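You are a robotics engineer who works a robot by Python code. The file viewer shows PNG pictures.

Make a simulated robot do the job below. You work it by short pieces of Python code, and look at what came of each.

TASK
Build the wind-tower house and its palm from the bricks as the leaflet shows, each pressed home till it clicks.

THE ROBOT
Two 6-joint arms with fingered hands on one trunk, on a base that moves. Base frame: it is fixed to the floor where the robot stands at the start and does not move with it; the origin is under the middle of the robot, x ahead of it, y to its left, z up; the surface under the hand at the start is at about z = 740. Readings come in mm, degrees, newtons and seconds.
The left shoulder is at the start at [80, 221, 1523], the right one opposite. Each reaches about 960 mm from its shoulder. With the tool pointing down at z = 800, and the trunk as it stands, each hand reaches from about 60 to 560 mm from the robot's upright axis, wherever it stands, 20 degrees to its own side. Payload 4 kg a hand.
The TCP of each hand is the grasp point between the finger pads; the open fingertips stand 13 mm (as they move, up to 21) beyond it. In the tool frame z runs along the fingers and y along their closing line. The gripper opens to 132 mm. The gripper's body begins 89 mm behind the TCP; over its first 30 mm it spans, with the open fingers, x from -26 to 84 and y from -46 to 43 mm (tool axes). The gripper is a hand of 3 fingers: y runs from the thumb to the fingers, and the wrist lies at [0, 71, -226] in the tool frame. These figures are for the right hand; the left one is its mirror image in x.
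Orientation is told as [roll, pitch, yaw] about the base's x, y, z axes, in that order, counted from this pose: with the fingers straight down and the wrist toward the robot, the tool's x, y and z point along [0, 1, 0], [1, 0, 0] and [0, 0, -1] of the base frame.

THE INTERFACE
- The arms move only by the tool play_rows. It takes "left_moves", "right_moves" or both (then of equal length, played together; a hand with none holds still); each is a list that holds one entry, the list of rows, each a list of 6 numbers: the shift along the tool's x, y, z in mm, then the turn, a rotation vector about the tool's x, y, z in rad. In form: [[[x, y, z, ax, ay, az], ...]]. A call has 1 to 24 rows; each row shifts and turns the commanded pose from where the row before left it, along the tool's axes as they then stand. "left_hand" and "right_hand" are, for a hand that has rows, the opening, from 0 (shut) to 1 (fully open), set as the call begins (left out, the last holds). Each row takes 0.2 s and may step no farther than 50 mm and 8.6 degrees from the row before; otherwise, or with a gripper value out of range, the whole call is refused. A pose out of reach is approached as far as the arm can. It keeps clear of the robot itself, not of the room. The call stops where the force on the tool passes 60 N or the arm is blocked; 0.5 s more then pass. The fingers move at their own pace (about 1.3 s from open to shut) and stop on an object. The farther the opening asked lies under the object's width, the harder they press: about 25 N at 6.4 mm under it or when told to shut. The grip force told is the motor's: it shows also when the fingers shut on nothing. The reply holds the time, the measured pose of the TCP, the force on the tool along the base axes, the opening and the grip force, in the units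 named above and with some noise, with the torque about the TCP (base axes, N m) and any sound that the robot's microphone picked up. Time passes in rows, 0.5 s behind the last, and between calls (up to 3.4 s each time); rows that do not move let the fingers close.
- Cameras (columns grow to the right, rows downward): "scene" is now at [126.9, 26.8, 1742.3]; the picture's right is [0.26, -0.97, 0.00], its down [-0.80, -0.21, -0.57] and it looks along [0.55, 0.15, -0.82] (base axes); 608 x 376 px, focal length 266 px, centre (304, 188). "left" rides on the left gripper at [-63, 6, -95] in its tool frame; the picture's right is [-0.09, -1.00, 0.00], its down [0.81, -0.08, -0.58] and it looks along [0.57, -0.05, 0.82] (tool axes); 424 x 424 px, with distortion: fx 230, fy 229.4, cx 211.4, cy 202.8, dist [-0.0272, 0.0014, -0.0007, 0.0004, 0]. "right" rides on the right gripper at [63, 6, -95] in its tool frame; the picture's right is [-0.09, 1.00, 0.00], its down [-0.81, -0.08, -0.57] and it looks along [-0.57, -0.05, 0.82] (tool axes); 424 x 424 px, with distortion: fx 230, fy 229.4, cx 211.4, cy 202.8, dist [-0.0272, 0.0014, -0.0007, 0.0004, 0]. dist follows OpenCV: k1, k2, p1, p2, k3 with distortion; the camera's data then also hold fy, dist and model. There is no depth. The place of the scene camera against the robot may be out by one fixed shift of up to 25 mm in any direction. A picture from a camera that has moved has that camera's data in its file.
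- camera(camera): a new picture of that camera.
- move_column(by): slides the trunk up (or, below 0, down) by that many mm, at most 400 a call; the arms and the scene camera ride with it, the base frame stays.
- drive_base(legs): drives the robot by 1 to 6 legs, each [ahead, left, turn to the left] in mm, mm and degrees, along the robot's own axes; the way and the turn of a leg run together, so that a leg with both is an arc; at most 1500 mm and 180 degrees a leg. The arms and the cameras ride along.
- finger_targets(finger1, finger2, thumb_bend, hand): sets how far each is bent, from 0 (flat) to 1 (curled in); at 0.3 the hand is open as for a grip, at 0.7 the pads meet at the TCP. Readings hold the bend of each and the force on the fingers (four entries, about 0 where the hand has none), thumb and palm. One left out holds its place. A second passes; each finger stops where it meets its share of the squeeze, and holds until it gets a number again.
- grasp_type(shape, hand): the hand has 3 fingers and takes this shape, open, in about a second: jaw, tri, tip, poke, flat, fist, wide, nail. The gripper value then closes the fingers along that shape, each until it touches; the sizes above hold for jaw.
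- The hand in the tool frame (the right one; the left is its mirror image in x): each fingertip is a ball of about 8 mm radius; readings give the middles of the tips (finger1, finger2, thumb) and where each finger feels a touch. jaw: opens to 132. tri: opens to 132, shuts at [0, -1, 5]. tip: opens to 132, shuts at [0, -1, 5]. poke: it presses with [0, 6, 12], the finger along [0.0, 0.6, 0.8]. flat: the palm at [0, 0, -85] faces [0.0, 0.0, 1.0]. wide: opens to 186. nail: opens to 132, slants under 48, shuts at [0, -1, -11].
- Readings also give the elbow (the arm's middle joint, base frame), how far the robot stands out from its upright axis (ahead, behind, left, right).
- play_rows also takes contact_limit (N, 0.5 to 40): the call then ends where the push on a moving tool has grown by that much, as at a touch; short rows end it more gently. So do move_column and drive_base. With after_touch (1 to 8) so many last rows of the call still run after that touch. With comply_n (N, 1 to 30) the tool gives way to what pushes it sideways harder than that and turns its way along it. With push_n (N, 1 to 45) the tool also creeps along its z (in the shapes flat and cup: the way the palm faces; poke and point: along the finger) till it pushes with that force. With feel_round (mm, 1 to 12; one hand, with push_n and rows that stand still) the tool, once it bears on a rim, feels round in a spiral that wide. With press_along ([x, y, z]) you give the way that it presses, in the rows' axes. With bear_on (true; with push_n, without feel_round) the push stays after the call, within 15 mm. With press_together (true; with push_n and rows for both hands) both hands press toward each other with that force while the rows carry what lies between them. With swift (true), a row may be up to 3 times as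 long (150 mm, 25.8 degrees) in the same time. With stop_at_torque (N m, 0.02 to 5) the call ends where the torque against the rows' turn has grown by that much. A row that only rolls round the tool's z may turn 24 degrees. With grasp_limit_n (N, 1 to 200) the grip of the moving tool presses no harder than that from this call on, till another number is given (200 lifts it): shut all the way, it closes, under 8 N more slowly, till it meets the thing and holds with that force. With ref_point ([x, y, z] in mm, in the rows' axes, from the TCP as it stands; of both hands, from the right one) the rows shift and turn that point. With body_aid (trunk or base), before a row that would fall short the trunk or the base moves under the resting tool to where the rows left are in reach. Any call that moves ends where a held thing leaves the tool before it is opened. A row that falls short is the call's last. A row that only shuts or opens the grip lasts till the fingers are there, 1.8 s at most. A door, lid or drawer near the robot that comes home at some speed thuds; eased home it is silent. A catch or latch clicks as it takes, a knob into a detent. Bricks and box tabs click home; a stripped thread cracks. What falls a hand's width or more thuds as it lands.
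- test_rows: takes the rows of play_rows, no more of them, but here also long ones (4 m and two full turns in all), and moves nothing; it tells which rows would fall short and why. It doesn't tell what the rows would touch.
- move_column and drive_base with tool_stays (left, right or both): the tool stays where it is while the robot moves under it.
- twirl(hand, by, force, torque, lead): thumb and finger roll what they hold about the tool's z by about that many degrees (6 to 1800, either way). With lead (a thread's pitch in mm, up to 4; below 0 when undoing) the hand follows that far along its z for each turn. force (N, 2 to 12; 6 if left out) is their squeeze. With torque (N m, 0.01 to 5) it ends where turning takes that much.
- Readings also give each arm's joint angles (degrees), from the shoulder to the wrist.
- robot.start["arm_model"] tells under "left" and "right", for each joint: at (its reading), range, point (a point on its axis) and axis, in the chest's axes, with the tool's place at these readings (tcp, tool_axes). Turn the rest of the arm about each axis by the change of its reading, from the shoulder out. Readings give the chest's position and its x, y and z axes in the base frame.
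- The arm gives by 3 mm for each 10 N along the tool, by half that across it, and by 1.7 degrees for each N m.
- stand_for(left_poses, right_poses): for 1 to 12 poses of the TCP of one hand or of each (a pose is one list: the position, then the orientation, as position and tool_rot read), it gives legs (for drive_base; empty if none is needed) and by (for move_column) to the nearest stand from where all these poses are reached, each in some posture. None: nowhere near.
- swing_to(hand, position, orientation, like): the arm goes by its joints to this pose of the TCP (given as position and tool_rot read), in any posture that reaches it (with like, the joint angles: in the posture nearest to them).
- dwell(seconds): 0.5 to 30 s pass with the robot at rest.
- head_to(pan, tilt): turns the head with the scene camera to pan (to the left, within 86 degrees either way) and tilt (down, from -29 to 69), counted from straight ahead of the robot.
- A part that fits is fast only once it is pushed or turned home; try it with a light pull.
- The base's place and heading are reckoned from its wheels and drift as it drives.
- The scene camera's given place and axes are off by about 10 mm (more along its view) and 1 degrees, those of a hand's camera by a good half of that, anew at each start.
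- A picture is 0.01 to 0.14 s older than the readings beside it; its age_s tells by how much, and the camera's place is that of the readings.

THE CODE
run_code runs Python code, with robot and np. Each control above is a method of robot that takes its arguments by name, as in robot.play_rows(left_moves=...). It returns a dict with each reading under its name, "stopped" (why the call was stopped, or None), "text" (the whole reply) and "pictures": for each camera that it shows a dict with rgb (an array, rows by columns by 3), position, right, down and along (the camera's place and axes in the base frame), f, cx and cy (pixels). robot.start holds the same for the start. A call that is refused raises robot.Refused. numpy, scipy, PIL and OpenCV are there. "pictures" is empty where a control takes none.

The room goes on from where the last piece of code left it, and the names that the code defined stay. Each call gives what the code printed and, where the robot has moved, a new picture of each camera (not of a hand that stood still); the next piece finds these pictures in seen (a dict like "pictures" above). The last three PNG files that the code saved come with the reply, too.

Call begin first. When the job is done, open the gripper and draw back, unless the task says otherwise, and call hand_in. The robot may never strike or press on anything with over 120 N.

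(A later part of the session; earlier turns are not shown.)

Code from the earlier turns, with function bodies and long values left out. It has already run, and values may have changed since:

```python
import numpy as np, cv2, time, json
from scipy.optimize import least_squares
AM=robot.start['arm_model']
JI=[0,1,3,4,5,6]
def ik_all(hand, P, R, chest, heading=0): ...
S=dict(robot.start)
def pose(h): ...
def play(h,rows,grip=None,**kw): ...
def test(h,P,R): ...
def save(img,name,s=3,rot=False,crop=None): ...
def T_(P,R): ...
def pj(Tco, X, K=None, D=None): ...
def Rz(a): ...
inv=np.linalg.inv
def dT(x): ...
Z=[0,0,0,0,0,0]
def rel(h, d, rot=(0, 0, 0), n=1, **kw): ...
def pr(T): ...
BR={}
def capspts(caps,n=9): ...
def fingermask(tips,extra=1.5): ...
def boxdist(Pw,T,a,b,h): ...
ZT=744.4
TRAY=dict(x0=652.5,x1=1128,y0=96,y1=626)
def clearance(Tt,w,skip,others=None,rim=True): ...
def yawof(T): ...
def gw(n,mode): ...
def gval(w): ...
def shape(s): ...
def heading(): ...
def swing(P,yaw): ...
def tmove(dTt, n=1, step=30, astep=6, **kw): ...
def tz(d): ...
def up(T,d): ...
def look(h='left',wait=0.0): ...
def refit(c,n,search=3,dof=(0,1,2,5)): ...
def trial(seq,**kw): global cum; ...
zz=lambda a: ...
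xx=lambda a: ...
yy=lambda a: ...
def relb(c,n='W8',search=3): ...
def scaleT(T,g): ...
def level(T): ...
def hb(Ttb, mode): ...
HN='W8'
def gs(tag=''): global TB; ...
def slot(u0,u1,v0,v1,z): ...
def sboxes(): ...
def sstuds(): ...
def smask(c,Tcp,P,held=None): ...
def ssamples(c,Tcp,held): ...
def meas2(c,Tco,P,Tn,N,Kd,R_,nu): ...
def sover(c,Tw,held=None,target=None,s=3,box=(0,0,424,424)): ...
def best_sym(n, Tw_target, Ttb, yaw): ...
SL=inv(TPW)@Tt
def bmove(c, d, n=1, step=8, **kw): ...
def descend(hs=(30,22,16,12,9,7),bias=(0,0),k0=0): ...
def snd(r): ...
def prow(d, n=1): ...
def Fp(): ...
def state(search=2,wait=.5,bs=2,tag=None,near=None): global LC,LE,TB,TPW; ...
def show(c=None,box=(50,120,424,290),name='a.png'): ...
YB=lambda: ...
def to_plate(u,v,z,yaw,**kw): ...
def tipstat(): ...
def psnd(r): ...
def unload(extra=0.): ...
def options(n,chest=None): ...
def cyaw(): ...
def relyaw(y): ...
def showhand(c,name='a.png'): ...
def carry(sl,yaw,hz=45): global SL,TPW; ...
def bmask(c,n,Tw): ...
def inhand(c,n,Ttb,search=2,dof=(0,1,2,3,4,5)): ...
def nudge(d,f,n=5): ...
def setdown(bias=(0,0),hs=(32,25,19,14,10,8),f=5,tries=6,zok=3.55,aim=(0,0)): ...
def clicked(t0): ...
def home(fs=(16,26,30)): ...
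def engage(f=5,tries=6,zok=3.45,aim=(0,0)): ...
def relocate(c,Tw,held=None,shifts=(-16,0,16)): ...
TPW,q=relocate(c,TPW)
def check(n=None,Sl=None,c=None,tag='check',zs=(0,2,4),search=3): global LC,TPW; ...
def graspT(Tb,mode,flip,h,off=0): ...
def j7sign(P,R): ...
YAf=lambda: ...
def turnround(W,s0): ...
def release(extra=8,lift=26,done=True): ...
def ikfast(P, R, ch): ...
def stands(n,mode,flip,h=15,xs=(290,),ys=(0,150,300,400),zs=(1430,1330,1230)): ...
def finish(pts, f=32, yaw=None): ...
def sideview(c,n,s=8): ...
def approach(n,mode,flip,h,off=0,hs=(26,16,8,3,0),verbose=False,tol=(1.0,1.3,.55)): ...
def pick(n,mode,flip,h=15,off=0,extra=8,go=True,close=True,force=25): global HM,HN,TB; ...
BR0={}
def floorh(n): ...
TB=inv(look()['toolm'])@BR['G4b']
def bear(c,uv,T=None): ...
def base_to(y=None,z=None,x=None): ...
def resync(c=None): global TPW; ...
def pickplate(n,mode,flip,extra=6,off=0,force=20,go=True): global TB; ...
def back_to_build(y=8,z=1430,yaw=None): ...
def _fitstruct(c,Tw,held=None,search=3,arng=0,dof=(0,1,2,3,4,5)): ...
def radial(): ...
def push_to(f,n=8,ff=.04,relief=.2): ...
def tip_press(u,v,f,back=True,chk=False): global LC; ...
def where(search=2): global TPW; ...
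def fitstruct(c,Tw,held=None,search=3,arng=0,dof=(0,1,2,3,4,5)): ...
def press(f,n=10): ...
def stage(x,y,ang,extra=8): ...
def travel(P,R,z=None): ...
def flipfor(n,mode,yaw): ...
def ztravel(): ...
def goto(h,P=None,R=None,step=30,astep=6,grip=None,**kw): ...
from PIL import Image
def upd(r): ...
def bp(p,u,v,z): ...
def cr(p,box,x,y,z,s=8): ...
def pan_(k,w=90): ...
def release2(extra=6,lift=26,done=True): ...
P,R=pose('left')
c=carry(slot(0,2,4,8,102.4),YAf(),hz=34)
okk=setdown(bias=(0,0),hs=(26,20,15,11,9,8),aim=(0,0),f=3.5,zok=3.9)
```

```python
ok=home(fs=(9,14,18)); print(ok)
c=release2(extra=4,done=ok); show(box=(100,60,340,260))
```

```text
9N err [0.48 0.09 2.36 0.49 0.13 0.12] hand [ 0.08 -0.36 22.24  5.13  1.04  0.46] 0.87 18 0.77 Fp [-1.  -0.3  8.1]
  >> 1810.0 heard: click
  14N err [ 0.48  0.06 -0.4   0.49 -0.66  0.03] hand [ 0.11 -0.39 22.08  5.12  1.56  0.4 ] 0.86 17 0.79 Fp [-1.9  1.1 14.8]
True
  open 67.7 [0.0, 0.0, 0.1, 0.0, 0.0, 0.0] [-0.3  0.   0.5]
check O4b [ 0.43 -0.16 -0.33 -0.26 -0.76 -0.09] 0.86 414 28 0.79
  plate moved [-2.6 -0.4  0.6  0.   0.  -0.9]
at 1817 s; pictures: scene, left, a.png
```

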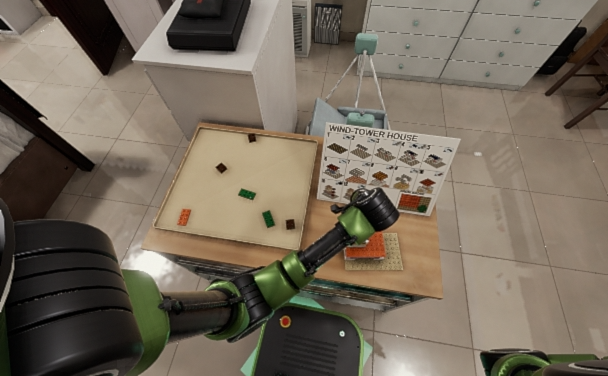

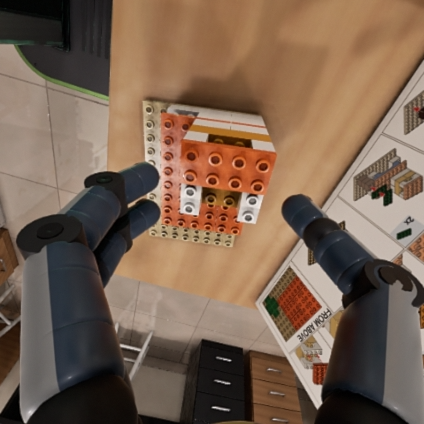

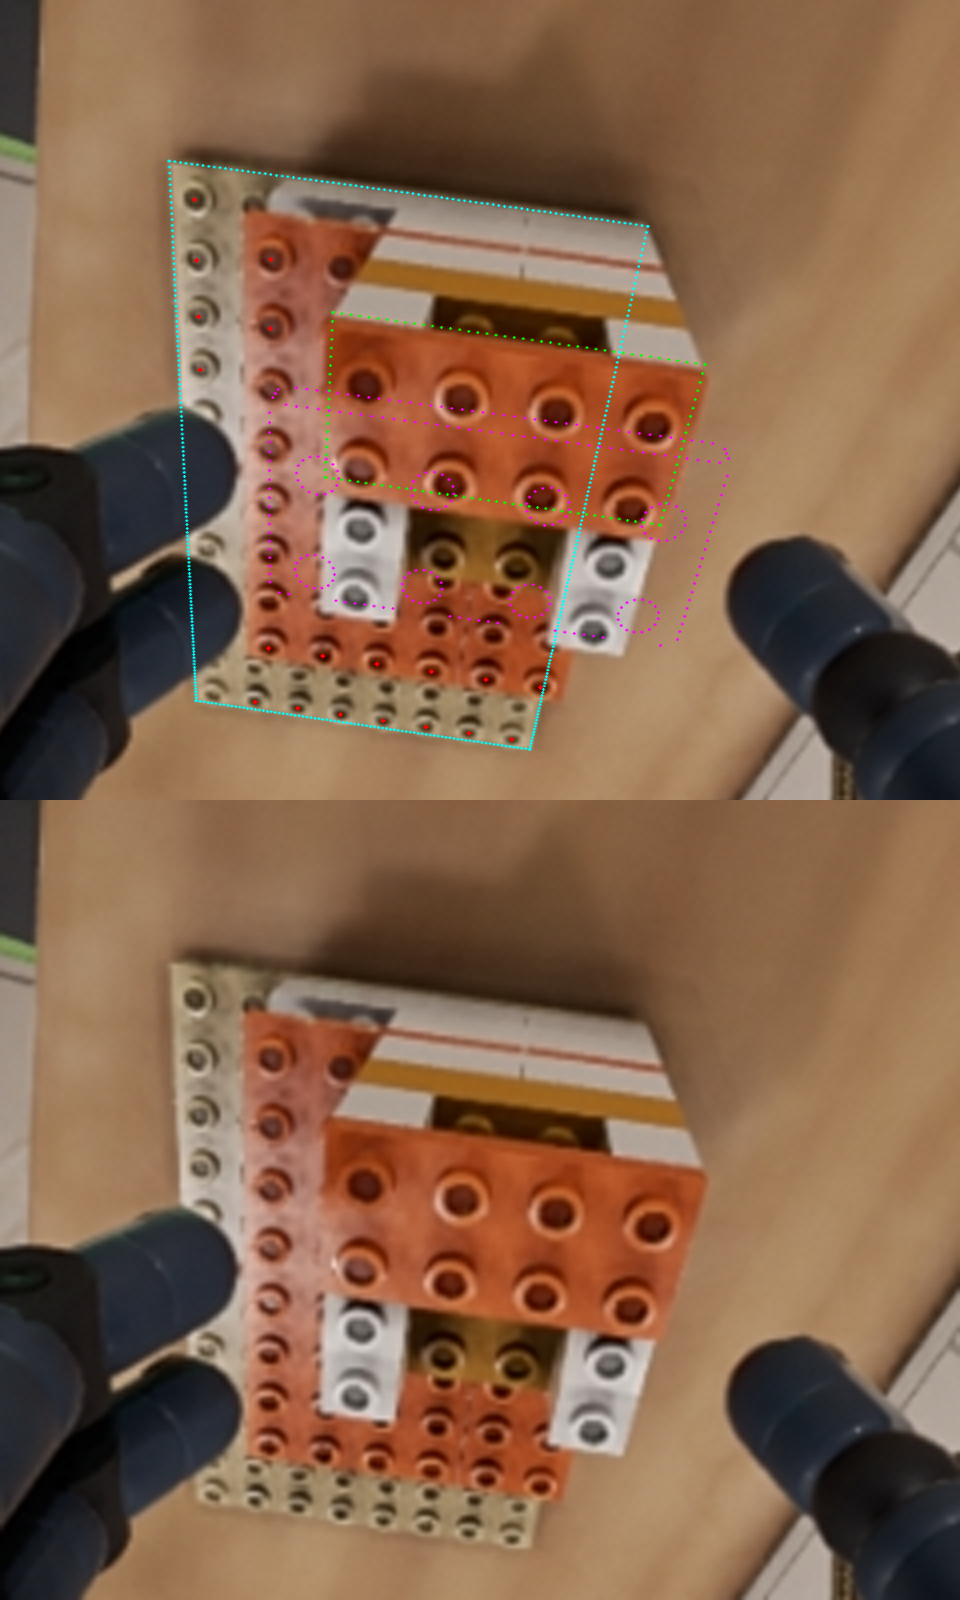

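```python
P,R=pose('left'); goto('left',[P[0],P[1],925],R,step=20)
ROLL=2.5
c=pickplate('O4a','w',1,extra=6); showhand(c)
T=T_([790,470,ZT],Rz(32)); 
for md,fl in (('w',1),('e',1)):
    G=graspT(T,md,fl,13); print(md,round(yawof(G)),ikfast(G[:3,3],G[:3,:3],S['chest position']),clearance(G,gw('O4a',md)+6,'O4a'))
```

```text
O4a [706.3  535.72 761.8 ] -86 [(34.8, 'rim'), (161.8, 'G4a')]
  at grasp [ 0.22 -0.57  0.02 -0.05  0.02  0.06] 0.91
  floor (array([ 0.07, -1.28, 16.72,  2.42,  0.06,  0.04]), 0.89) [0.02, 0.55, 1.38] [0.08, 0.0, 0.02]
  shut [ 0.34 -1.24 19.03  1.9   0.36  0.13] 0.89 w 20.6 gf 8.2 ff [2.4, 2.1, 0.0, 0.0, 5.4, 0.0] [ 15.7   5.   16.    3.8 -16.    2.4] touch [[-12.0, 14.1, 12.9], [10.8, 14.3, 13.0], [-0.2, -17.9, 11.6]] F [-0.1, -1.2, 1.0]
  firm [-0.37 -3.57 20.99  1.79  0.63  1.52] 0.39 w 7.5 gf 20.3 ff [0.1, 0.0, 0.0, 0.1, 0.0, 0.0] [ 4.   2.1  4.   1.7 -1.9 -2.5] touch [[-10.8, 13.7, 12.1], [11.8, 14.2, 12.7], [5.3, -17.0, 12.8]] F [0.1, 0.3, 0.5]
  lifted [ 0.42 -0.94 19.1  -5.17  6.17  3.64] 0.37 w 0.0 gf 20.0 ff [0.0, 0.0, 0.0, 0.0, 0.1, 0.0] [ 2.   3.7  1.6  4.1 -2.3  0.5] touch [[-10.8, 13.7, 12.1], [11.8, 14.2, 12.7], [5.3, -17.0, 12.8]] F [0.1, 0.0, 0.0]
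w -58 (30, [23, 21, 56, -37, -85, -75]) [(66.2, 'G4a'), (82.8, 'N2b')]
e -148 (-5, [30, 9, 73, -2, -45, -177]) [(78.7, 'N2b'), (81.8, 'rim')]
at 1843 s; pictures: scene, left, a.png
```

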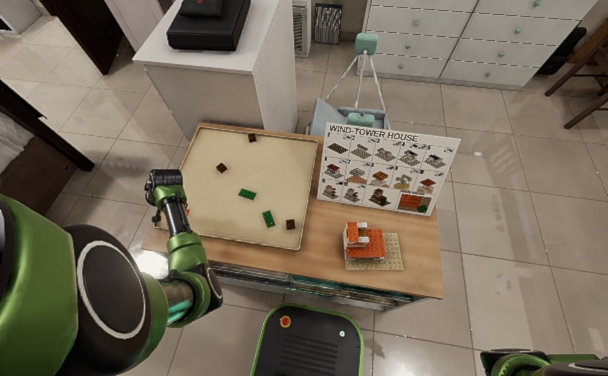

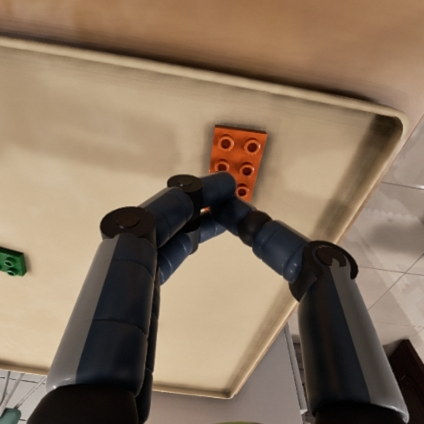

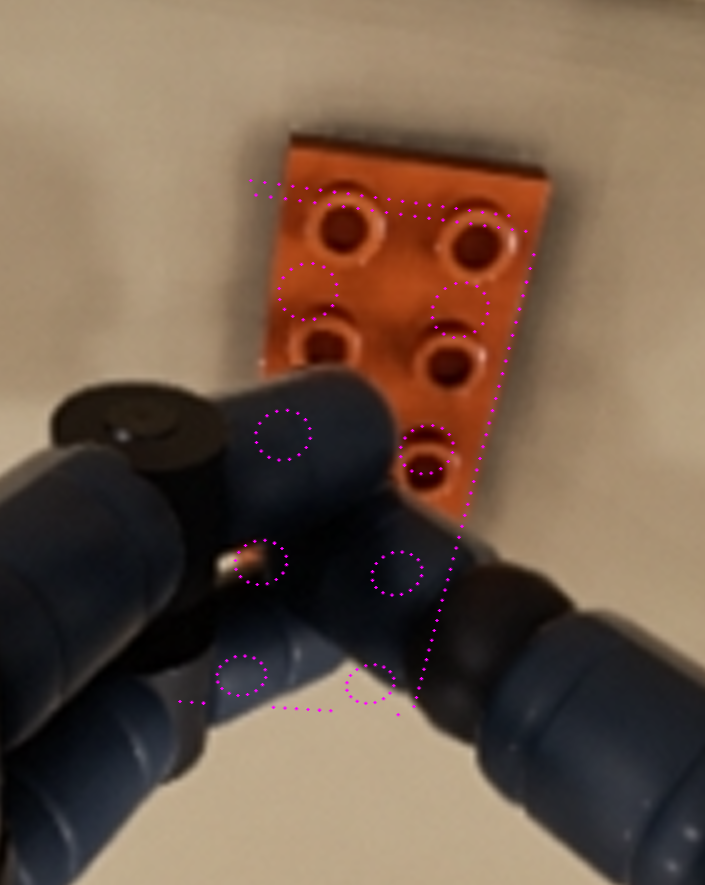

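```python
BR['O4a']=BR0.pop('O4a')
play('left',[Z]*6,grip=gval(40),grasp_limit_n=20); c=look(wait=.5); Tw,q=refit(c,'O4a',search=6); print(pr(Tw),q,pr(BR['O4a'])); BR['O4a']=Tw
for x,y,a in ((745,480,50),(745,480,58),(760,450,50),(740,420,46),(745,500,58)):
    T=T_([x,y,ZT],Rz(a)); out=[]
    for md,fl in (('w',1),('e',1)):
        G=graspT(T,md,fl,13); out.append((md,round(yawof(G)),ikfast(G[:3,3],G[:3,:3],S['chest position'])[0],ikfast(G[:3,3]+[0,0,90],G[:3,:3],S['chest position'])[0],clearance(G,gw('O4a',md)+6,'O4a')[0]))
    print(x,y,a,out)
```

```text
[707.53 542.1  744.94   0.     0.     2.45] {'n': 381, 'N': 390, 'mad': 0.17, 'inl': 0.93, 'nu': [-0.13, 0.02, -0.04]} [707.27 535.87 745.09  -0.    -0.     3.74]
745 480 50 [('w', -40, 20, 7, (55.4, 'rim')), ('e', -130, 17, 12, (45.8, 'rim'))]
745 480 58 [('w', -32, 17, 3, (52.4, 'rim')), ('e', -122, 28, 22, (50.0, 'rim'))]
760 450 50 [('w', -40, 18, 5, (63.5, 'G4a')), ('e', -130, 23, 17, (59.8, 'rim'))]
740 420 46 [('w', -44, 17, 4, (52.3, 'rim')), ('e', -134, 20, 15, (39.5, 'rim'))]
745 500 58 [('w', -32, 19, 5, (52.4, 'rim')), ('e', -122, 25, 19, (50.0, 'rim'))]
at 1845 s; pictures: scene, left
```

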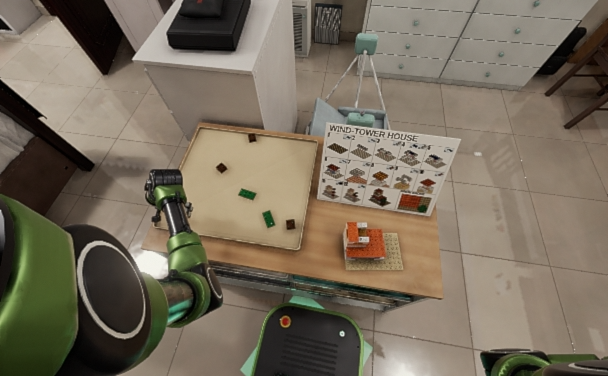

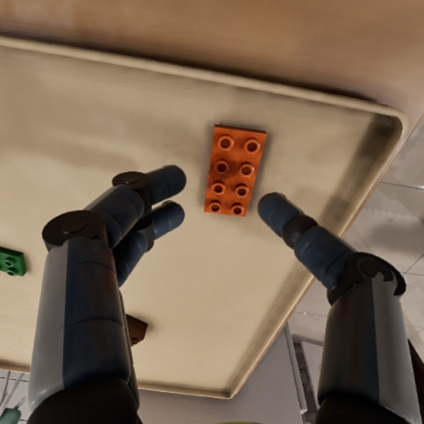

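```python
n='O4a'; ROLL=2.5
pick(n,'w',1,h=13,extra=6,close=False,go=False)
play('left',[Z]*12,push_n=1.5); print('  floor',floorh(n))
TB=inv(look()['toolm'])@BR[n]
play('left',[Z]*10,grip=0,grasp_limit_n=7,push_n=1.5); gs('  shut')
tmove(tz(-4),n=2); c=gs('  lifted'); showhand(c)
```

```text
O4a [707.53 542.3  762.34] -88 [(35.4, 'rim'), (166.4, 'G4a')]
  at grasp [-0.39  0.11  0.42 -0.09 -0.35  0.12] 0.91
  floor (array([ 0.34, -0.75, 16.59,  2.29, -0.25,  0.11]), 0.93)
  shut [ 0.31 -1.86 19.61  1.9   0.09  0.33] 0.88 w 19.0 gf 7.3 ff [2.2, 2.5, 0.0, 0.1, 6.0, 0.1] [ 14.6   5.   15.2   4.7 -17.    3.1] touch [[-10.9, 14.2, 13.6], [11.4, 12.6, 11.2], [-0.5, -16.3, 12.3]] F [0.6, -1.1, 1.4]
  lifted [ 0.25 -2.19 19.67  1.11  0.16  0.26] 0.89 w 18.8 gf 7.0 ff [1.9, 2.0, 0.0, 0.1, 4.5, 0.0] [ 14.6   5.   15.2   4.7 -17.    3.1] touch [[-12.4, 12.6, 13.6], [11.4, 13.0, 12.0], [-4.2, -17.5, 13.0]] F [-0.8, -0.1, -0.2]
at 1860 s; pictures: scene, left, a.png
```

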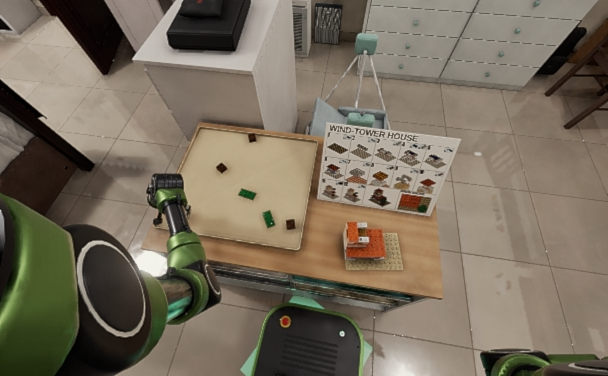

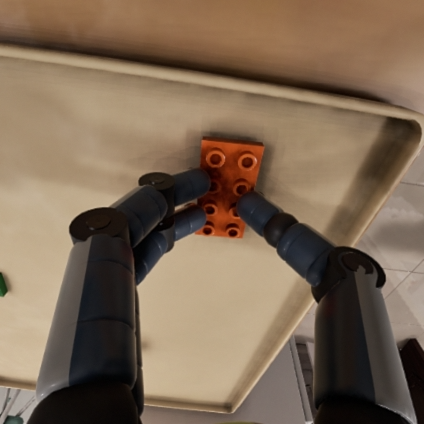

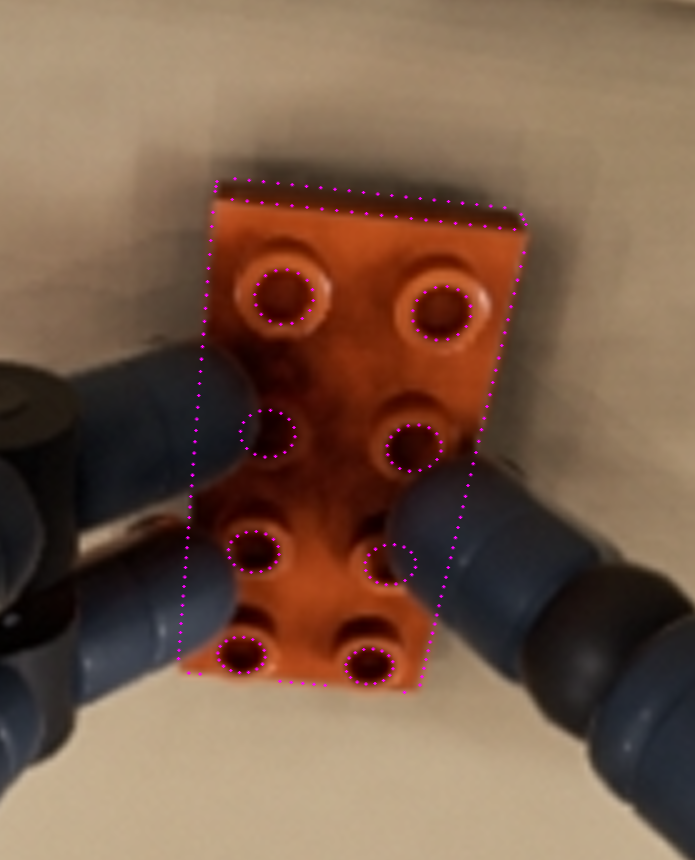

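```python
def lowmove(x,y,ang,extra=6,hz=5):
    T=T_([x,y,ZT],Rz(ang)); Tt=best_sym(HN,T,TB,cyaw()+relyaw(ang-pr(BR[HN])[5])); G=Tt@inv(TB); w=gw(HN,HM)
    print(round(yawof(G)),test('left',up(G,hz)[:3,3],G[:3,:3])[:60])
    D=inv(look()['toolm'])@up(G,hz); r=tmove(D,n=14,contact_limit=3); print(r['stopped']); gs('  moved')
    play('left',[Z]*14,push_n=1.5); c=gs('  down'); BR[HN]=level(c['toolm']@TB); BR[HN][2,3]=ZT
    play('left',[Z]*4,grip=gval(w+extra)); rel('left',[0,0,30],n=4)
    c=look(wait=.5); Tw,q=refit(c,HN,search=5); BR[HN]=Tw; print('  lies',pr(Tw),q['inl'])
lowmove(745,500,55)
```

```text
-35 every row is in reach
left fingertips at the last pose, as n
None
  moved [ 0.52 -2.18 20.08  0.97  0.39  0.12] 0.87 w 18.8 gf 6.9 ff [1.9, 2.1, 0.1, 0.0, 4.3, 0.0] [ 14.6   5.   15.2   4.7 -17.    3.1] touch [[-12.0, 12.8, 12.6], [10.3, 13.7, 12.3], [-3.9, -16.4, 12.8]] F [0.4, 0.9, -0.6]
  down [ 0.5  -2.22 19.89  1.02  0.86  0.02] 0.88 w 18.8 gf 7.2 ff [1.8, 2.4, 0.1, 0.0, 5.4, 0.0] [ 14.6   5.   15.2   4.7 -17.    3.1] touch [[-12.9, 14.0, 12.8], [11.7, 12.9, 12.0], [-3.1, -17.0, 13.0]] F [0.9, 0.3, 1.5]
  lies [742.54 500.01 744.75   0.     0.    55.01] 0.95
at 1870 s; pictures: scene, left
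```

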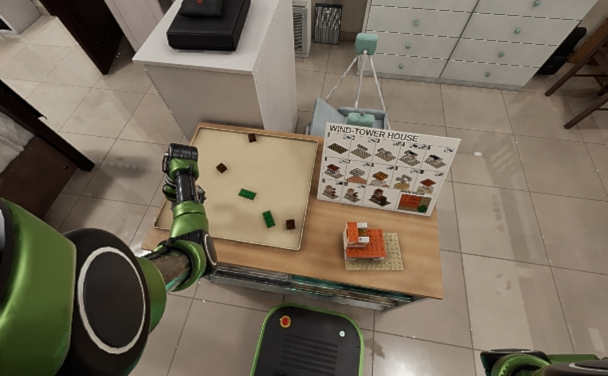

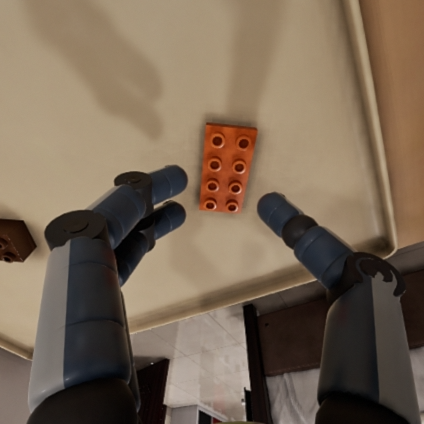

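```python
ROLL=1.5
c=pickplate('O4a','e',1,extra=6,force=13); showhand(c)
upd(robot.dwell(seconds=2)); c=gs('  held')
```

```text
O4a [742.61 500.11 762.15] -125 [(45.6, 'rim'), (128.8, 'G4a')]
  at grasp [ 0.9  -0.14 -0.07  0.11 -0.1   0.01] 0.88
  floor (array([ 0.78, -0.3 , 15.67,  1.38, -0.08,  0.06]), 0.86) [-0.15, 0.63, 2.24] [0.12, -0.09, 0.02]
  shut [ 0.95 -1.43 20.04  1.67  0.83 -0.2 ] 0.89 w 47.1 gf 4.5 ff [1.6, 2.6, 0.0, 0.0, 3.8, 0.0] [ 30.6   4.8  30.6   4.9 -31.4   3.3] touch [[-11.7, 27.3, 9.7], [9.7, 26.5, 10.5], [-0.5, -29.4, 10.1]] F [-0.8, -1.6, 4.6]
  firm [ 0.48 -0.76 22.41  3.79  0.56 -0.15] 0.89 w 43.1 gf 12.7 ff [4.9, 5.5, 0.0, 0.1, 9.9, 0.1] [ 29.    4.8  29.2   5.  -29.2   4.9] touch [[-8.9, 27.4, 14.6], [8.8, 27.4, 13.7], [1.4, -31.9, 13.4]] F [0.1, -0.2, 1.1]
  lifted [ 0.44 -0.68 22.35  4.13  0.53 -0.21] 0.84 w 43.1 gf 13.0 ff [5.1, 5.4, 0.0, 0.1, 9.7, 0.1] [ 29.    4.8  29.2   5.  -29.2   4.9] touch [[-8.5, 28.1, 13.7], [8.2, 28.4, 13.9], [2.7, -31.8, 12.8]] F [-0.3, 0.3, -0.3]
  held [ 0.44 -0.67 22.36  4.06  0.55 -0.18] 0.84 w 43.1 gf 12.4 ff [4.9, 5.5, 0.0, 0.1, 9.7, 0.0] [ 29.    4.8  29.2   5.  -29.2   4.9] touch [[-8.7, 28.5, 14.0], [9.4, 28.0, 13.9], [1.7, -31.3, 13.2]] F [0.2, 1.4, 0.3]
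at 1896 s; pictures: scene, left, a.png
```

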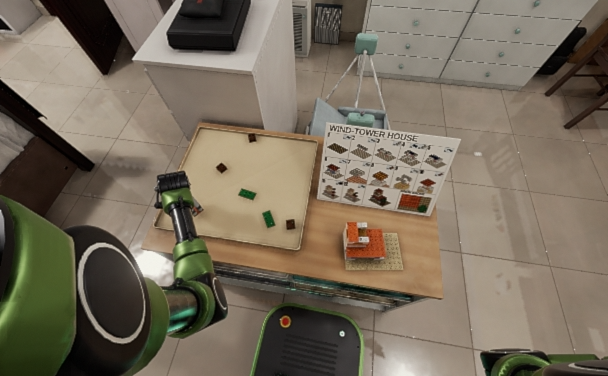

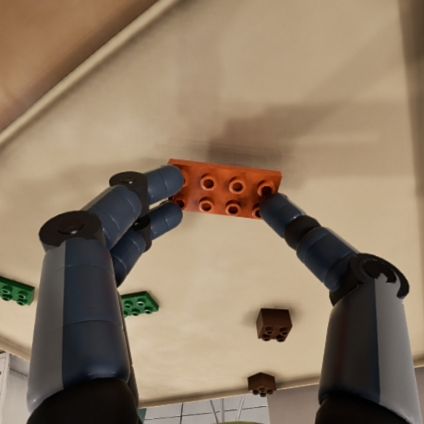

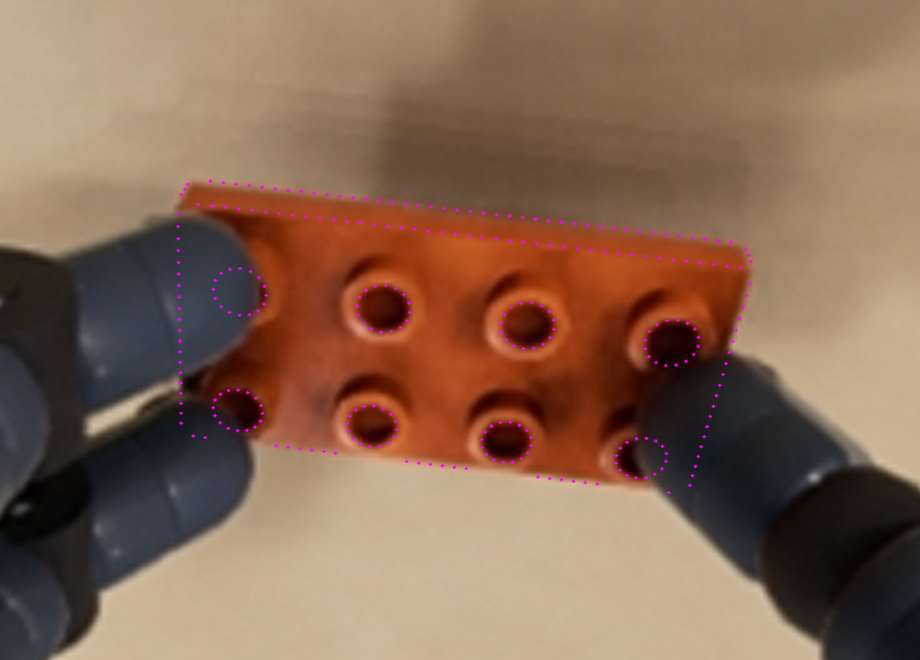

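```python
c=carry(slot(2,4,4,8,102.4),YAf(),hz=36)
Image.fromarray(sover(c,TPW,(HN,TB),(HN,SL),box=(50,50,374,320))).save('a.png')
okk=setdown(bias=(1.6,0),hs=(27,21,16,12,9.5,8),aim=(.5,0),f=3.5,zok=3.7); print(okk); show(box=(100,60,340,260),name='b.png')
```

```text
>> 1897.6 heard: thud
STOPPED stopped in row 9 (left hand): the held thing left the tool; the commanded pose is now the measured one
left P [719.1, -104.7, 908.7] rot [-0.6, -4.3, -170.5] F [0.6, 0.5, -0.3] w 28.2 gf 0.2 q [-48, 11, 0, 96, -30, -87, -125] stop None
  over [ 2.59 -2.98 21.25  6.16  2.06 -0.03] 0.3 w 28.2 gf 0.2 ff [0.0, 0.0, 0.0, 0.0, 0.0, 0.0] [ 22.1   6.2  22.4   4.8 -23.6   4. ] touch [[-8.7, 28.5, 14.0], [9.4, 28.0, 13.9], [1.7, -31.3, 13.2]] F [0.6, 0.5, -0.3]
  plate [615.12 -72.77 746.6    0.    -0.02 -80.7 ] {'studs': 22, 'mad': 0.17, 'inl': 0.86} moved [ 1.   0.4 -0.  -0.  -0.1 -0.1]
  None err [-0.16 -0.03 -6.09 -0.03  0.19 -0.2 ] hand [ 0.32 -3.73 64.58  4.29  0.45  0.35] 0.41 33 0.8 Fp [-0.3  0.2  0.2]
  27 err [-0.03  0.2  -6.79  2.68  6.13  0.3 ] hand [-2.09 -6.51 96.9   7.   -5.86 -0.4 ] 0.38 38 0.79 Fp [-0.3 -0.  -0.3]
  21 err [-0.1  -0.02 -6.42  0.26  0.51 -0.01] hand [ -3.76  -7.76 107.11   5.84  -3.25  -0.05] 0.6 39 0.78 Fp [ 0.3 -0.2  0.1]
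  16 err [-2.01 -1.1  -0.48 -3.46  3.67  0.98] hand [ -5.76  -4.61 104.56   2.15  -6.36  -1.26] 0.41 38 0.74 Fp [ 0.1 -0.  -0. ]
  12 err [ 0.17 -0.03 -7.36 -0.13  0.72 -0.02] hand [ -5.66  -6.3  112.27   3.92  -5.14  -0.65] 0.52 41 0.8 Fp [-0.2  0.2 -0.4]
  9.5 err [-0.15 -0.01 -6.64 -0.07  1.04  0.01] hand [ -5.6   -7.01 113.26   3.98  -5.44  -0.68] 0.62 41 0.79 Fp [-0.3  0.6 -0. ]
  end 8 err [-0.2  -0.04 -6.18 -0.43  0.54 -0.31] hand [ -7.    -7.38 114.02   3.61  -5.41  -0.4 ] 0.58 39 0.78 Fp [-0.2 -0.2 -0.1]
  low err [-3.03 -1.57  1.3  -3.2   3.06  0.35] hand [ -8.87  -6.17 109.83   0.89  -8.31  -1.3 ] 0.38 37 0.72 Fp [-0.   0.2 -0. ]
  touch err [-2.73 -0.28 -3.93 -5.49  4.82  0.1 ] hand [-10.65  -7.12 104.41  -1.4  -10.07  -1.23] 0.38 40 0.78 Fp [-0.4  0.2  0.1]
too far off
False
at 1916 s; pictures: scene, left, a.png, b.png
```

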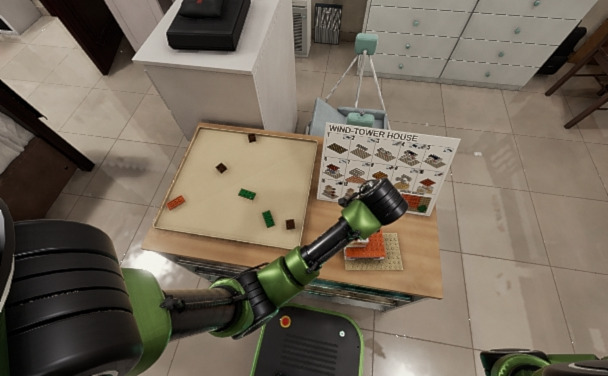

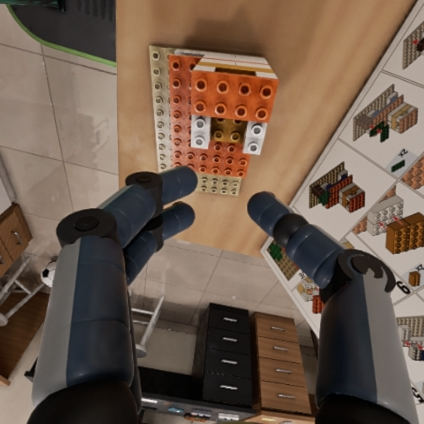

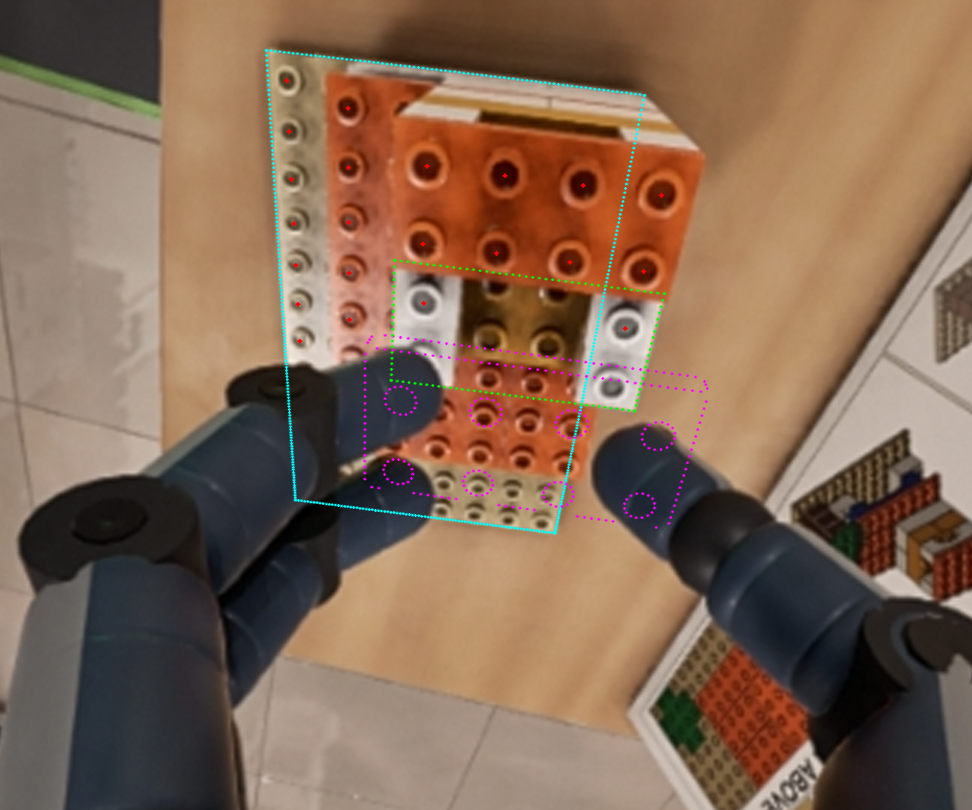

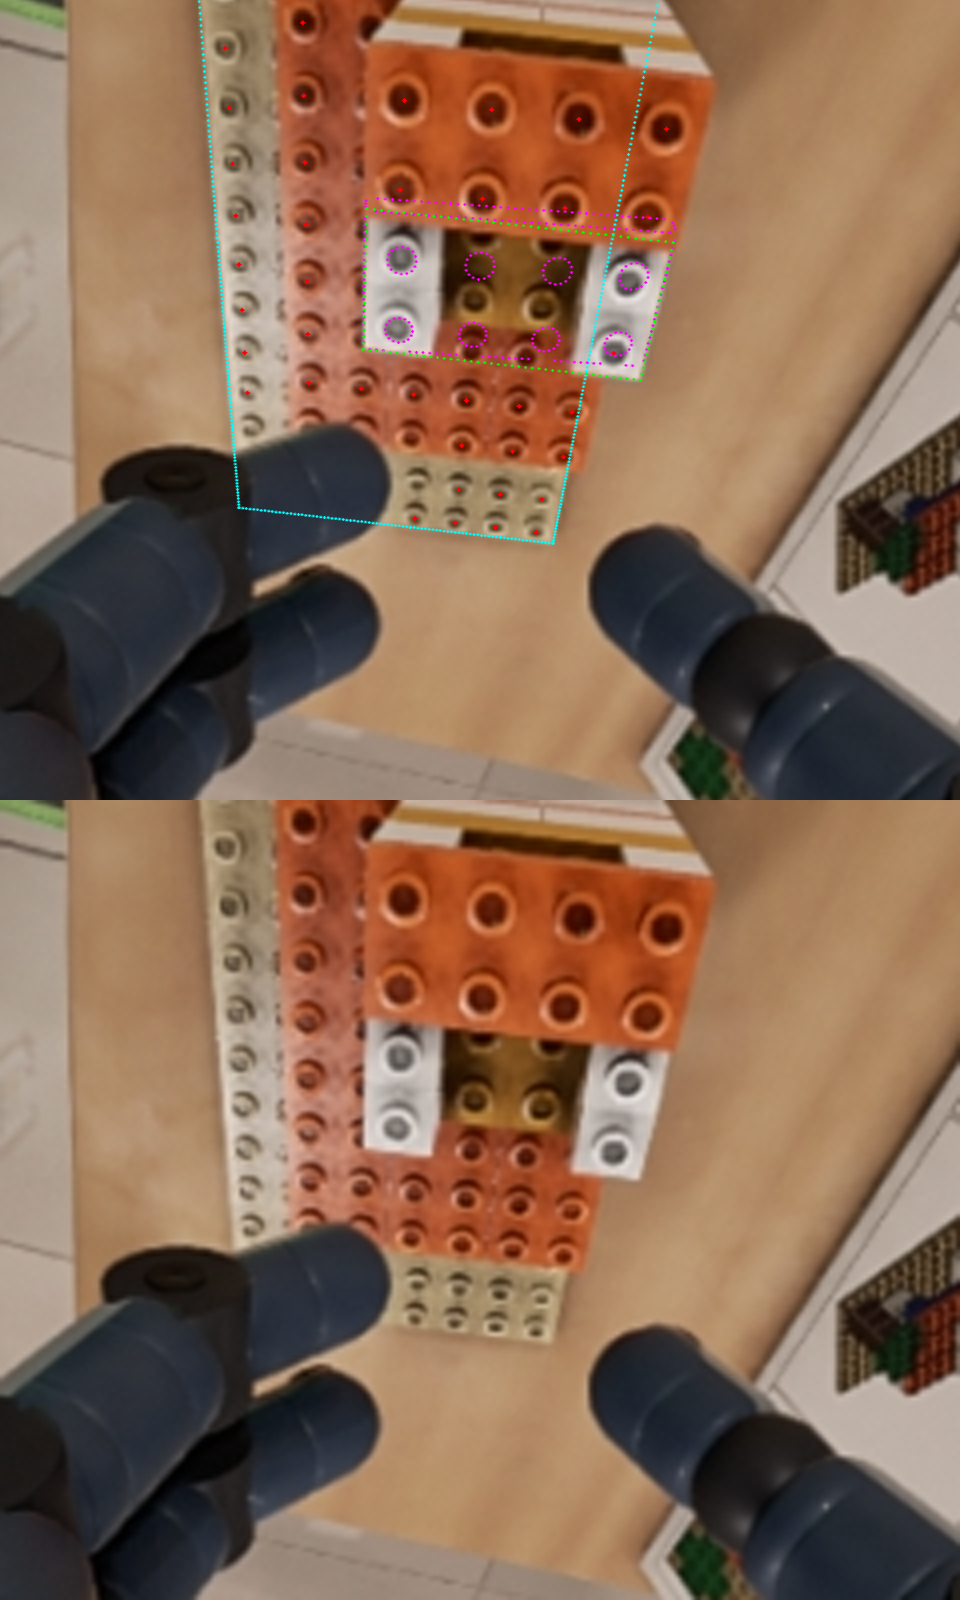

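```python
_upd0=upd
def upd(r):
    r=_upd0(r)
    if r.get('stopped') and 'left the tool' in r['stopped']: raise RuntimeError(r['stopped'])
    return r
P,R=pose('left'); print(P)
goto('left',[P[0],P[1],max(P[2],925)],[0,0,YAf()],step=20)
play('left',[Z]*4,grip=gval(70),grasp_limit_n=20)
goto('left',[770,190,915],[0,0,-125]); goto('left',[735,540,830],[0,0,-100])
c=look(wait=.5); save(c['rgb'],'a.png',3)
```

```text
[ 717.2 -102.2  949.4]
at 1925 s; pictures: scene, left, a.png
```

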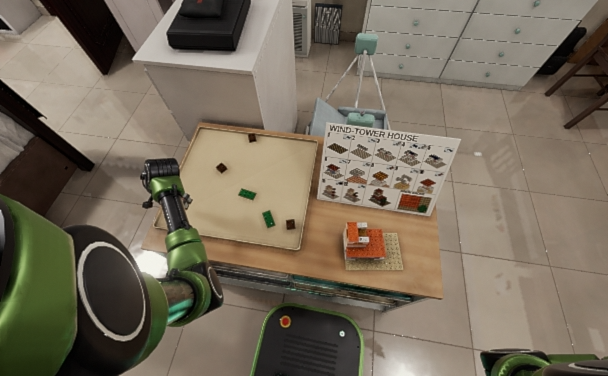

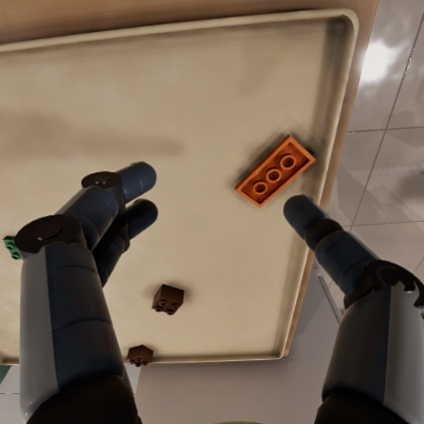

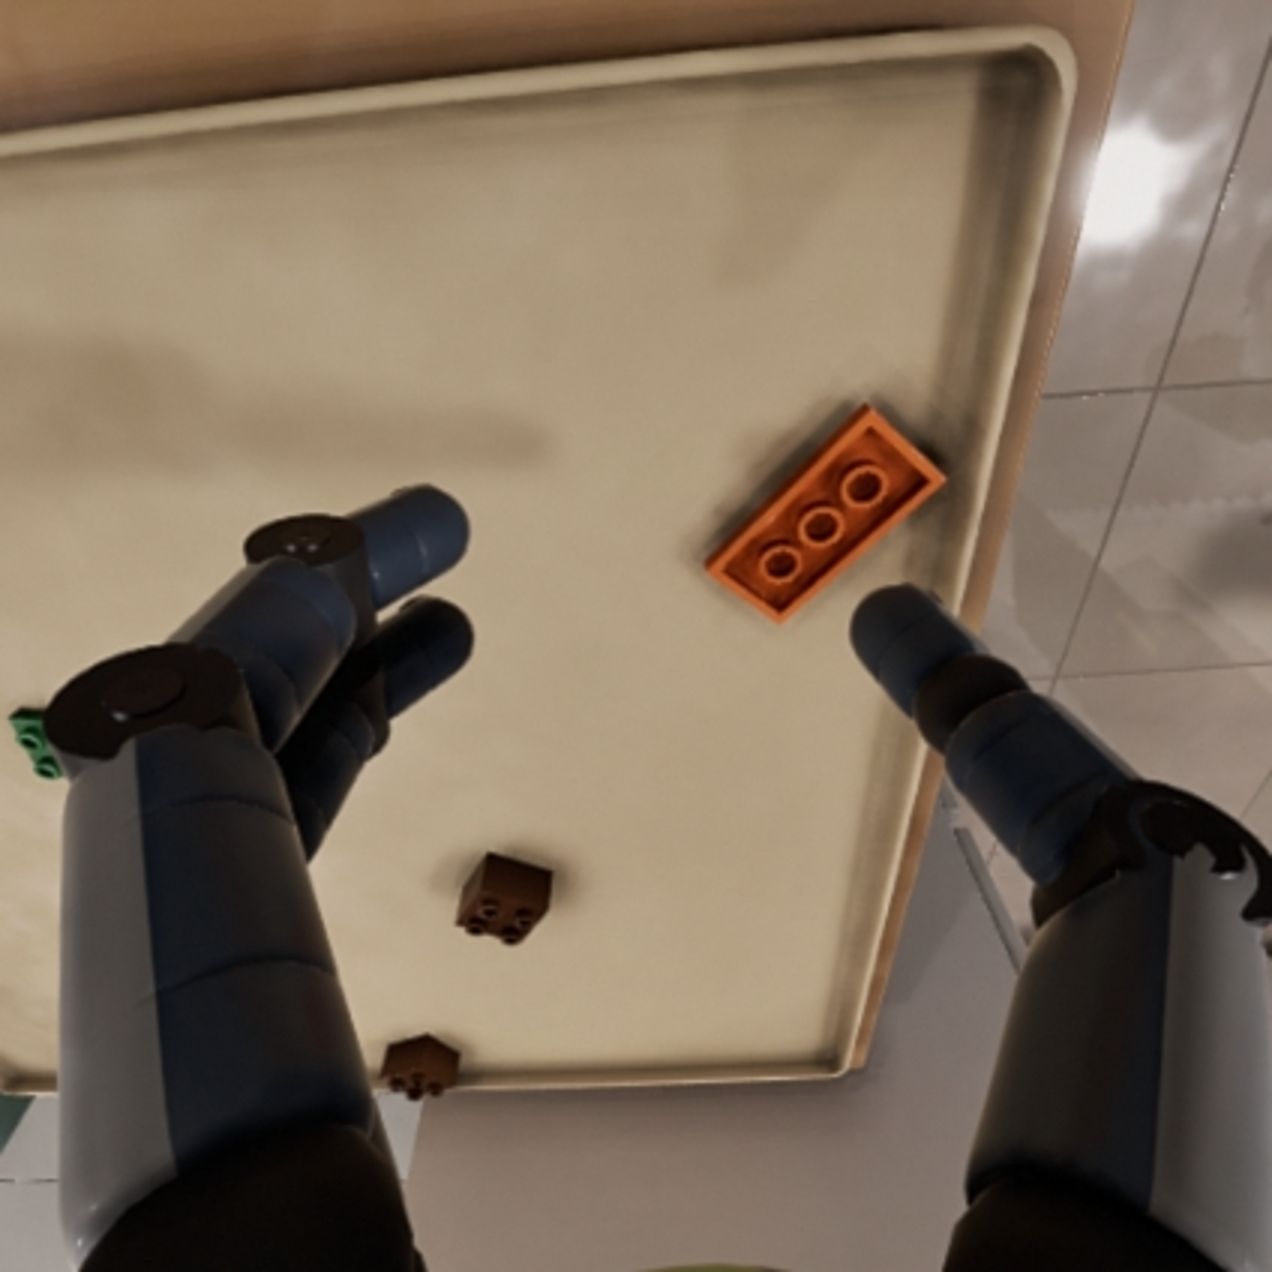

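```python
CORN=np.array([[-31.9,-15.9,10.9],[-31.9,15.9,10.9],[31.9,15.9,10.9],[31.9,-15.9,10.9]])
def fitupside(c,px,x0):
    def T_of(x): return T_([x[0],x[1],ZT],Rz(x[2]))
    def res(x):
        uv=pj(inv(c['Twc'])@T_of(x),CORN); d=np.linalg.norm(uv[:,None]-px[None],axis=2); return (uv[d.argmin(0)]-px).ravel()
    s=least_squares(res,x0); print(s.x.round(1),np.abs(s.fun).max().round(2)); return T_of(s.x)
px=(np.array([(866,405),(946,480),(781,623),(706,567)])+.5)/3-.5
TU=fitupside(c,px,[755,585,-55]); print(TRAY)
```

```text
[756.6 586.7 -42.9] 1.28
{'x0': np.float64(652.8382115530572), 'x1': np.float64(1128.338211553057), 'y0': np.float64(97.15256990541509), 'y1': np.float64(627.1525699054151)}
at 1925 s; pictures: none, as the robot has not moved
```

```python
print(np.array(AM['left']['range'])[JI].tolist(),np.array(AM['right']['range'])[JI].tolist(),S['right_joint angles'],S['right_position'],S['right_tool_rot'],S['right_shape'],S['right_grip_width'])
def frame(az,el,roll):
    z=np.array([np.cos(np.radians(el))*np.cos(np.radians(az)),np.cos(np.radians(el))*np.sin(np.radians(az)),np.sin(np.radians(el))])
    x=np.array([0,0,-1.]); x-=z*(x@z); x/=np.linalg.norm(x); R=np.c_[x,np.cross(z,x),z]
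    return R@Rz(roll)
ch=[290,300,1380]
for az,el in ((-90,0),(-90,-25)):
  for roll in range(0,360,45):
    RL=frame(az,el,roll); P=np.array([800,300,880.])
    a=ik_all('left',P,RL,ch); o=[]
    for sg in (1,-1):
        zR=-RL[:,2]; yR=sg*RL[:,0]; RR=np.c_[np.cross(yR,zR),yR,zR]; b=ik_all('right',P,RR,ch)
        o.append([(q.astype(int).tolist(),m) for q,m in b if m>0][:1])
    print(az,el,roll,[(q.astype(int).tolist(),m) for q,m in a if m>0][:2],o)
```

```text
[[-107.0, 107.0], [-66.0, 124.0], [2.0, 147.0], [-164.0, 164.0], [-115.0, 115.0], [-172.0, 172.0]] [[-107.0, 107.0], [-66.0, 124.0], [2.0, 147.0], [-164.0, 164.0], [-115.0, 115.0], [-172.0, 172.0]] [76.7, 15.7, 0.0, 124.8, -38.6, -114.1, -141.5] [392.2, -639.3, 1102.3] [0.0, -0.2, 39.0] jaw 25.6
-90 0 0 [] [[], [([0, 9, 76, 50, -87, -94], 28)]]
-90 0 45 [([1, 19, 59, 55, -111, -64], 4), ([1, 19, 59, -125, 111, 116], 4)] [[], [([1, 2, 82, 62, -60, -134], 38)]]
-90 0 90 [([1, 9, 76, 50, -88, -94], 27), ([1, 9, 76, -130, 88, 86], 27)] [[], [([1, 1, 74, 102, -52, 161], 11)]]
-90 0 135 [([1, 2, 82, 63, -61, -135], 37), ([1, 2, 82, -117, 61, 45], 47)] [[([0, 19, 59, 55, -111, -64], 4)], [([1, 9, 55, 128, -78, 105], 36)]]
-90 0 180 [([1, 1, 74, 102, -53, 161], 11), ([1, 1, 74, -78, 53, -19], 62)] [[([0, 9, 76, 50, -87, -94], 28)], []]
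-90 0 225 [([1, 9, 55, 128, -79, 105], 36), ([1, 9, 55, -52, 79, -75], 36)] [[([1, 2, 82, 62, -60, -134], 38)], []]
-90 0 270 [] [[([1, 1, 74, 102, -52, 161], 11)], []]
-90 0 315 [] [[([1, 9, 55, 128, -78, 105], 36)], [([0, 19, 59, 55, -111, -64], 4)]]
-90 -25 0 [] [[], [([2, 16, 48, -104, 85, 65], 30)]]
-90 -25 45 [] [[], [([1, 9, 55, -82, 64, 23], 51)]]
-90 -25 90 [([-6, 8, 92, 25, -97, -80], 18), ([-6, 8, 92, -155, 97, 100], 9)] [[], [([-3, 12, 41, -45, 70, -37], 39)]]
-90 -25 135 [([-5, 1, 98, 30, -68, -117], 47), ([-5, 1, 98, -150, 68, 63], 14)] [[], []]
-90 -25 180 [([-2, -3, 94, -117, 49, 3], 47)] [[([2, 16, 48, -104, 85, 65], 30)], []]
-90 -25 225 [([1, 2, 82, 99, -65, 120], 50), ([1, 2, 82, -81, 65, -60], 50)] [[([1, 9, 55, -82, 64, 23], 51)], []]
-90 -25 270 [([2, 11, 67, 104, -95, 79], 20), ([2, 11, 67, -76, 95, -101], 20)] [[([-3, 12, 41, -45, 70, -37], 39)], []]
-90 -25 315 [] [[], []]
at 1925 s; pictures: none, as the robot has not moved
```

```python
ROLL=2.5
for by,cz in ((300,1400),(300,1440),(350,1420)):
    ch=[285,by,cz]; G=graspT(TU,'w',1,12); print(by,cz,'left',round(yawof(G)),ikfast(G[:3,3],G[:3,:3],ch),clearance(G,38,'O4a'))
    for x,y,a in ((750,400,-30),(750,400,-10),(735,330,-20),(780,430,-20)):
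        G=graspT(T_([x,y,ZT],Rz(a)),'w',1,12)
        print('   ',x,y,a,round(yawof(G)),ikfast(G[:3,3],G[:3,:3],ch),[(q.astype(int).tolist(),m) for q,m in ik_all('right',G[:3,3],G[:3,:3],ch) if q[4]<0],clearance(G,40,'O4a')[0])
```

```text
300 1400 left -133 (42, [4, -4, 94, -28, -64, -130]) [(9.6, 'rim'), (184.3, 'N2b')]
    750 400 -30 -120 (28, [-26, 3, 87, -37, -87, -93]) [([-37, 11, 77, 17, -54, 151], 21)] (59.1, 'rim')
    750 400 -10 -100 (16, [-25, 6, 83, -36, -99, -77]) [([-35, 13, 74, 29, -62, 127], 45)] (62.6, 'G4a')
    735 330 -20 -110 (17, [-35, 8, 81, -36, -98, -77]) [([-29, 4, 86, 27, -62, 132], 40)] (44.6, 'G4b')
    780 430 -20 -110 (26, [-20, 7, 82, -37, -89, -89]) [([-37, 19, 65, 24, -55, 138], 34)] (49.9, 'G4a')
300 1440 left -133 (45, [4, -3, 86, -29, -58, -127]) [(9.6, 'rim'), (184.3, 'N2b')]
    750 400 -30 -120 (33, [-26, 4, 79, -38, -82, -89]) [([-37, 12, 68, 19, -47, 148], 24)] (59.1, 'rim')
    750 400 -10 -100 (22, [-25, 7, 75, -36, -93, -73]) [([-35, 14, 65, 32, -56, 122], 50)] (62.6, 'G4a')
    735 330 -20 -110 (23, [-35, 9, 72, -36, -92, -73]) [([-29, 5, 78, 29, -56, 128], 44)] (44.6, 'G4b')
    780 430 -20 -110 (31, [-20, 8, 74, -38, -84, -85]) [([-37, 21, 55, 27, -47, 133], 39)] (49.9, 'G4a')
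350 1420 left -133 (50, [-4, -3, 90, -32, -65, -121]) [(9.6, 'rim'), (184.3, 'N2b')]
    750 400 -30 -120 (27, [-32, 7, 78, -37, -88, -86]) [([-32, 7, 79, 21, -54, 144], 28)] (59.1, 'rim')
    750 400 -10 -100 (17, [-31, 10, 74, -35, -98, -70]) [([-29, 9, 76, 32, -63, 120], 52)] (62.6, 'G4a')
    735 330 -20 -110 (18, [-40, 14, 70, -35, -97, -70]) [([-22, 1, 86, 30, -63, 124], 48)] (44.6, 'G4b')
    780 430 -20 -110 (26, [-26, 11, 74, -37, -89, -82]) [([-32, 15, 68, 27, -55, 132], 40)] (49.9, 'G4a')
at 1925 s; pictures: none, as the robot has not moved
```

```python
goto('left',[735,400,880],[0,0,-120]); base_to(y=300,x=283); resync()
BOX=np.array([[a,b,z] for a in (-31.9,31.9) for b in (-15.9,15.9) for z in (4.5,10.9)])
def omask(rgb,s=4):
    im=cv2.resize(rgb,None,fx=s,fy=s,interpolation=cv2.INTER_CUBIC).astype(float); r,g,b=im.transpose(2,0,1)
    return ((r-g)/(r+g+20)>.2)&(r>35)
def fithull(c,T0,dof=(0,1,5),s=4,box=BOX,out=None):
    m=omask(c['rgb'],s).astype(np.uint8); nl,lab,stt,cen=cv2.connectedComponentsWithStats(m)
    u0=(pj(inv(c['Twc'])@T0,np.array([[0,0,8.]]))[0]+.5)*s
    k=min((i for i in range(1,nl) if stt[i,4]>300*s),key=lambda i:np.linalg.norm(cen[i]-u0))
    cn=max(cv2.findContours((lab==k).astype(np.uint8),cv2.RETR_EXTERNAL,cv2.CHAIN_APPROX_NONE)[0],key=len)[::4,0].astype(float); cn=(cn+.5)/s-.5
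    def Tx(x):
        y=np.zeros(6); y[list(dof)]=x; y[3:]=np.radians(y[3:]); return T0@dT(y)
    def res(x):
        uv=pj(inv(c['Twc'])@Tx(x),box).astype(np.float32); h=cv2.convexHull(uv)
        return np.array([cv2.pointPolygonTest(h,(float(a),float(b)),True) for a,b in cn])
    x=np.zeros(len(dof))+1e-2
    for ls,fs_ in (('linear',1),('cauchy',1),('cauchy',.5)):
        x=least_squares(lambda d:res(d-100),x+100,diff_step=3e-4,loss=ls,f_scale=fs_).x-100
    e=res(x); T=Tx(x); print('hull',pr(T),'inl',(np.abs(e)<.8).mean().round(2))
    if out:
        im=cv2.resize(c['rgb'],None,fx=3,fy=3,interpolation=cv2.INTER_CUBIC)
        h=cv2.convexHull(((pj(inv(c['Twc'])@T,box)+.5)*3-.5).astype(np.float32)); cv2.polylines(im,[h.round().astype(np.int32)],True,(0,255,0),1); Image.fromarray(im).save(out)
    return T
G=graspT(TU,'w',1,12); play('left',[Z],grip=gval(42))
goto('left',up(G,90)[:3,3],G[:3,:3]); goto('left',up(G,45)[:3,3],G[:3,:3],step=15)
c=look(wait=.5); TU=fithull(c,TU,out='a.png')
```

```text
base [277.4, 299.6, -0.5] [281.7, 298.9, 1439.0] hand [722.6, 698.5, 880.1] [21.0, -5.0, 0.0, 109.0, -26.0, -73.0, -138.0] elbow [364.8, 520.2, 1065.2]
no resync
hull [757.53 588.33 744.4    0.     0.   -43.45] inl 0.92
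at 1938 s; pictures: scene, right, left, a.png
```

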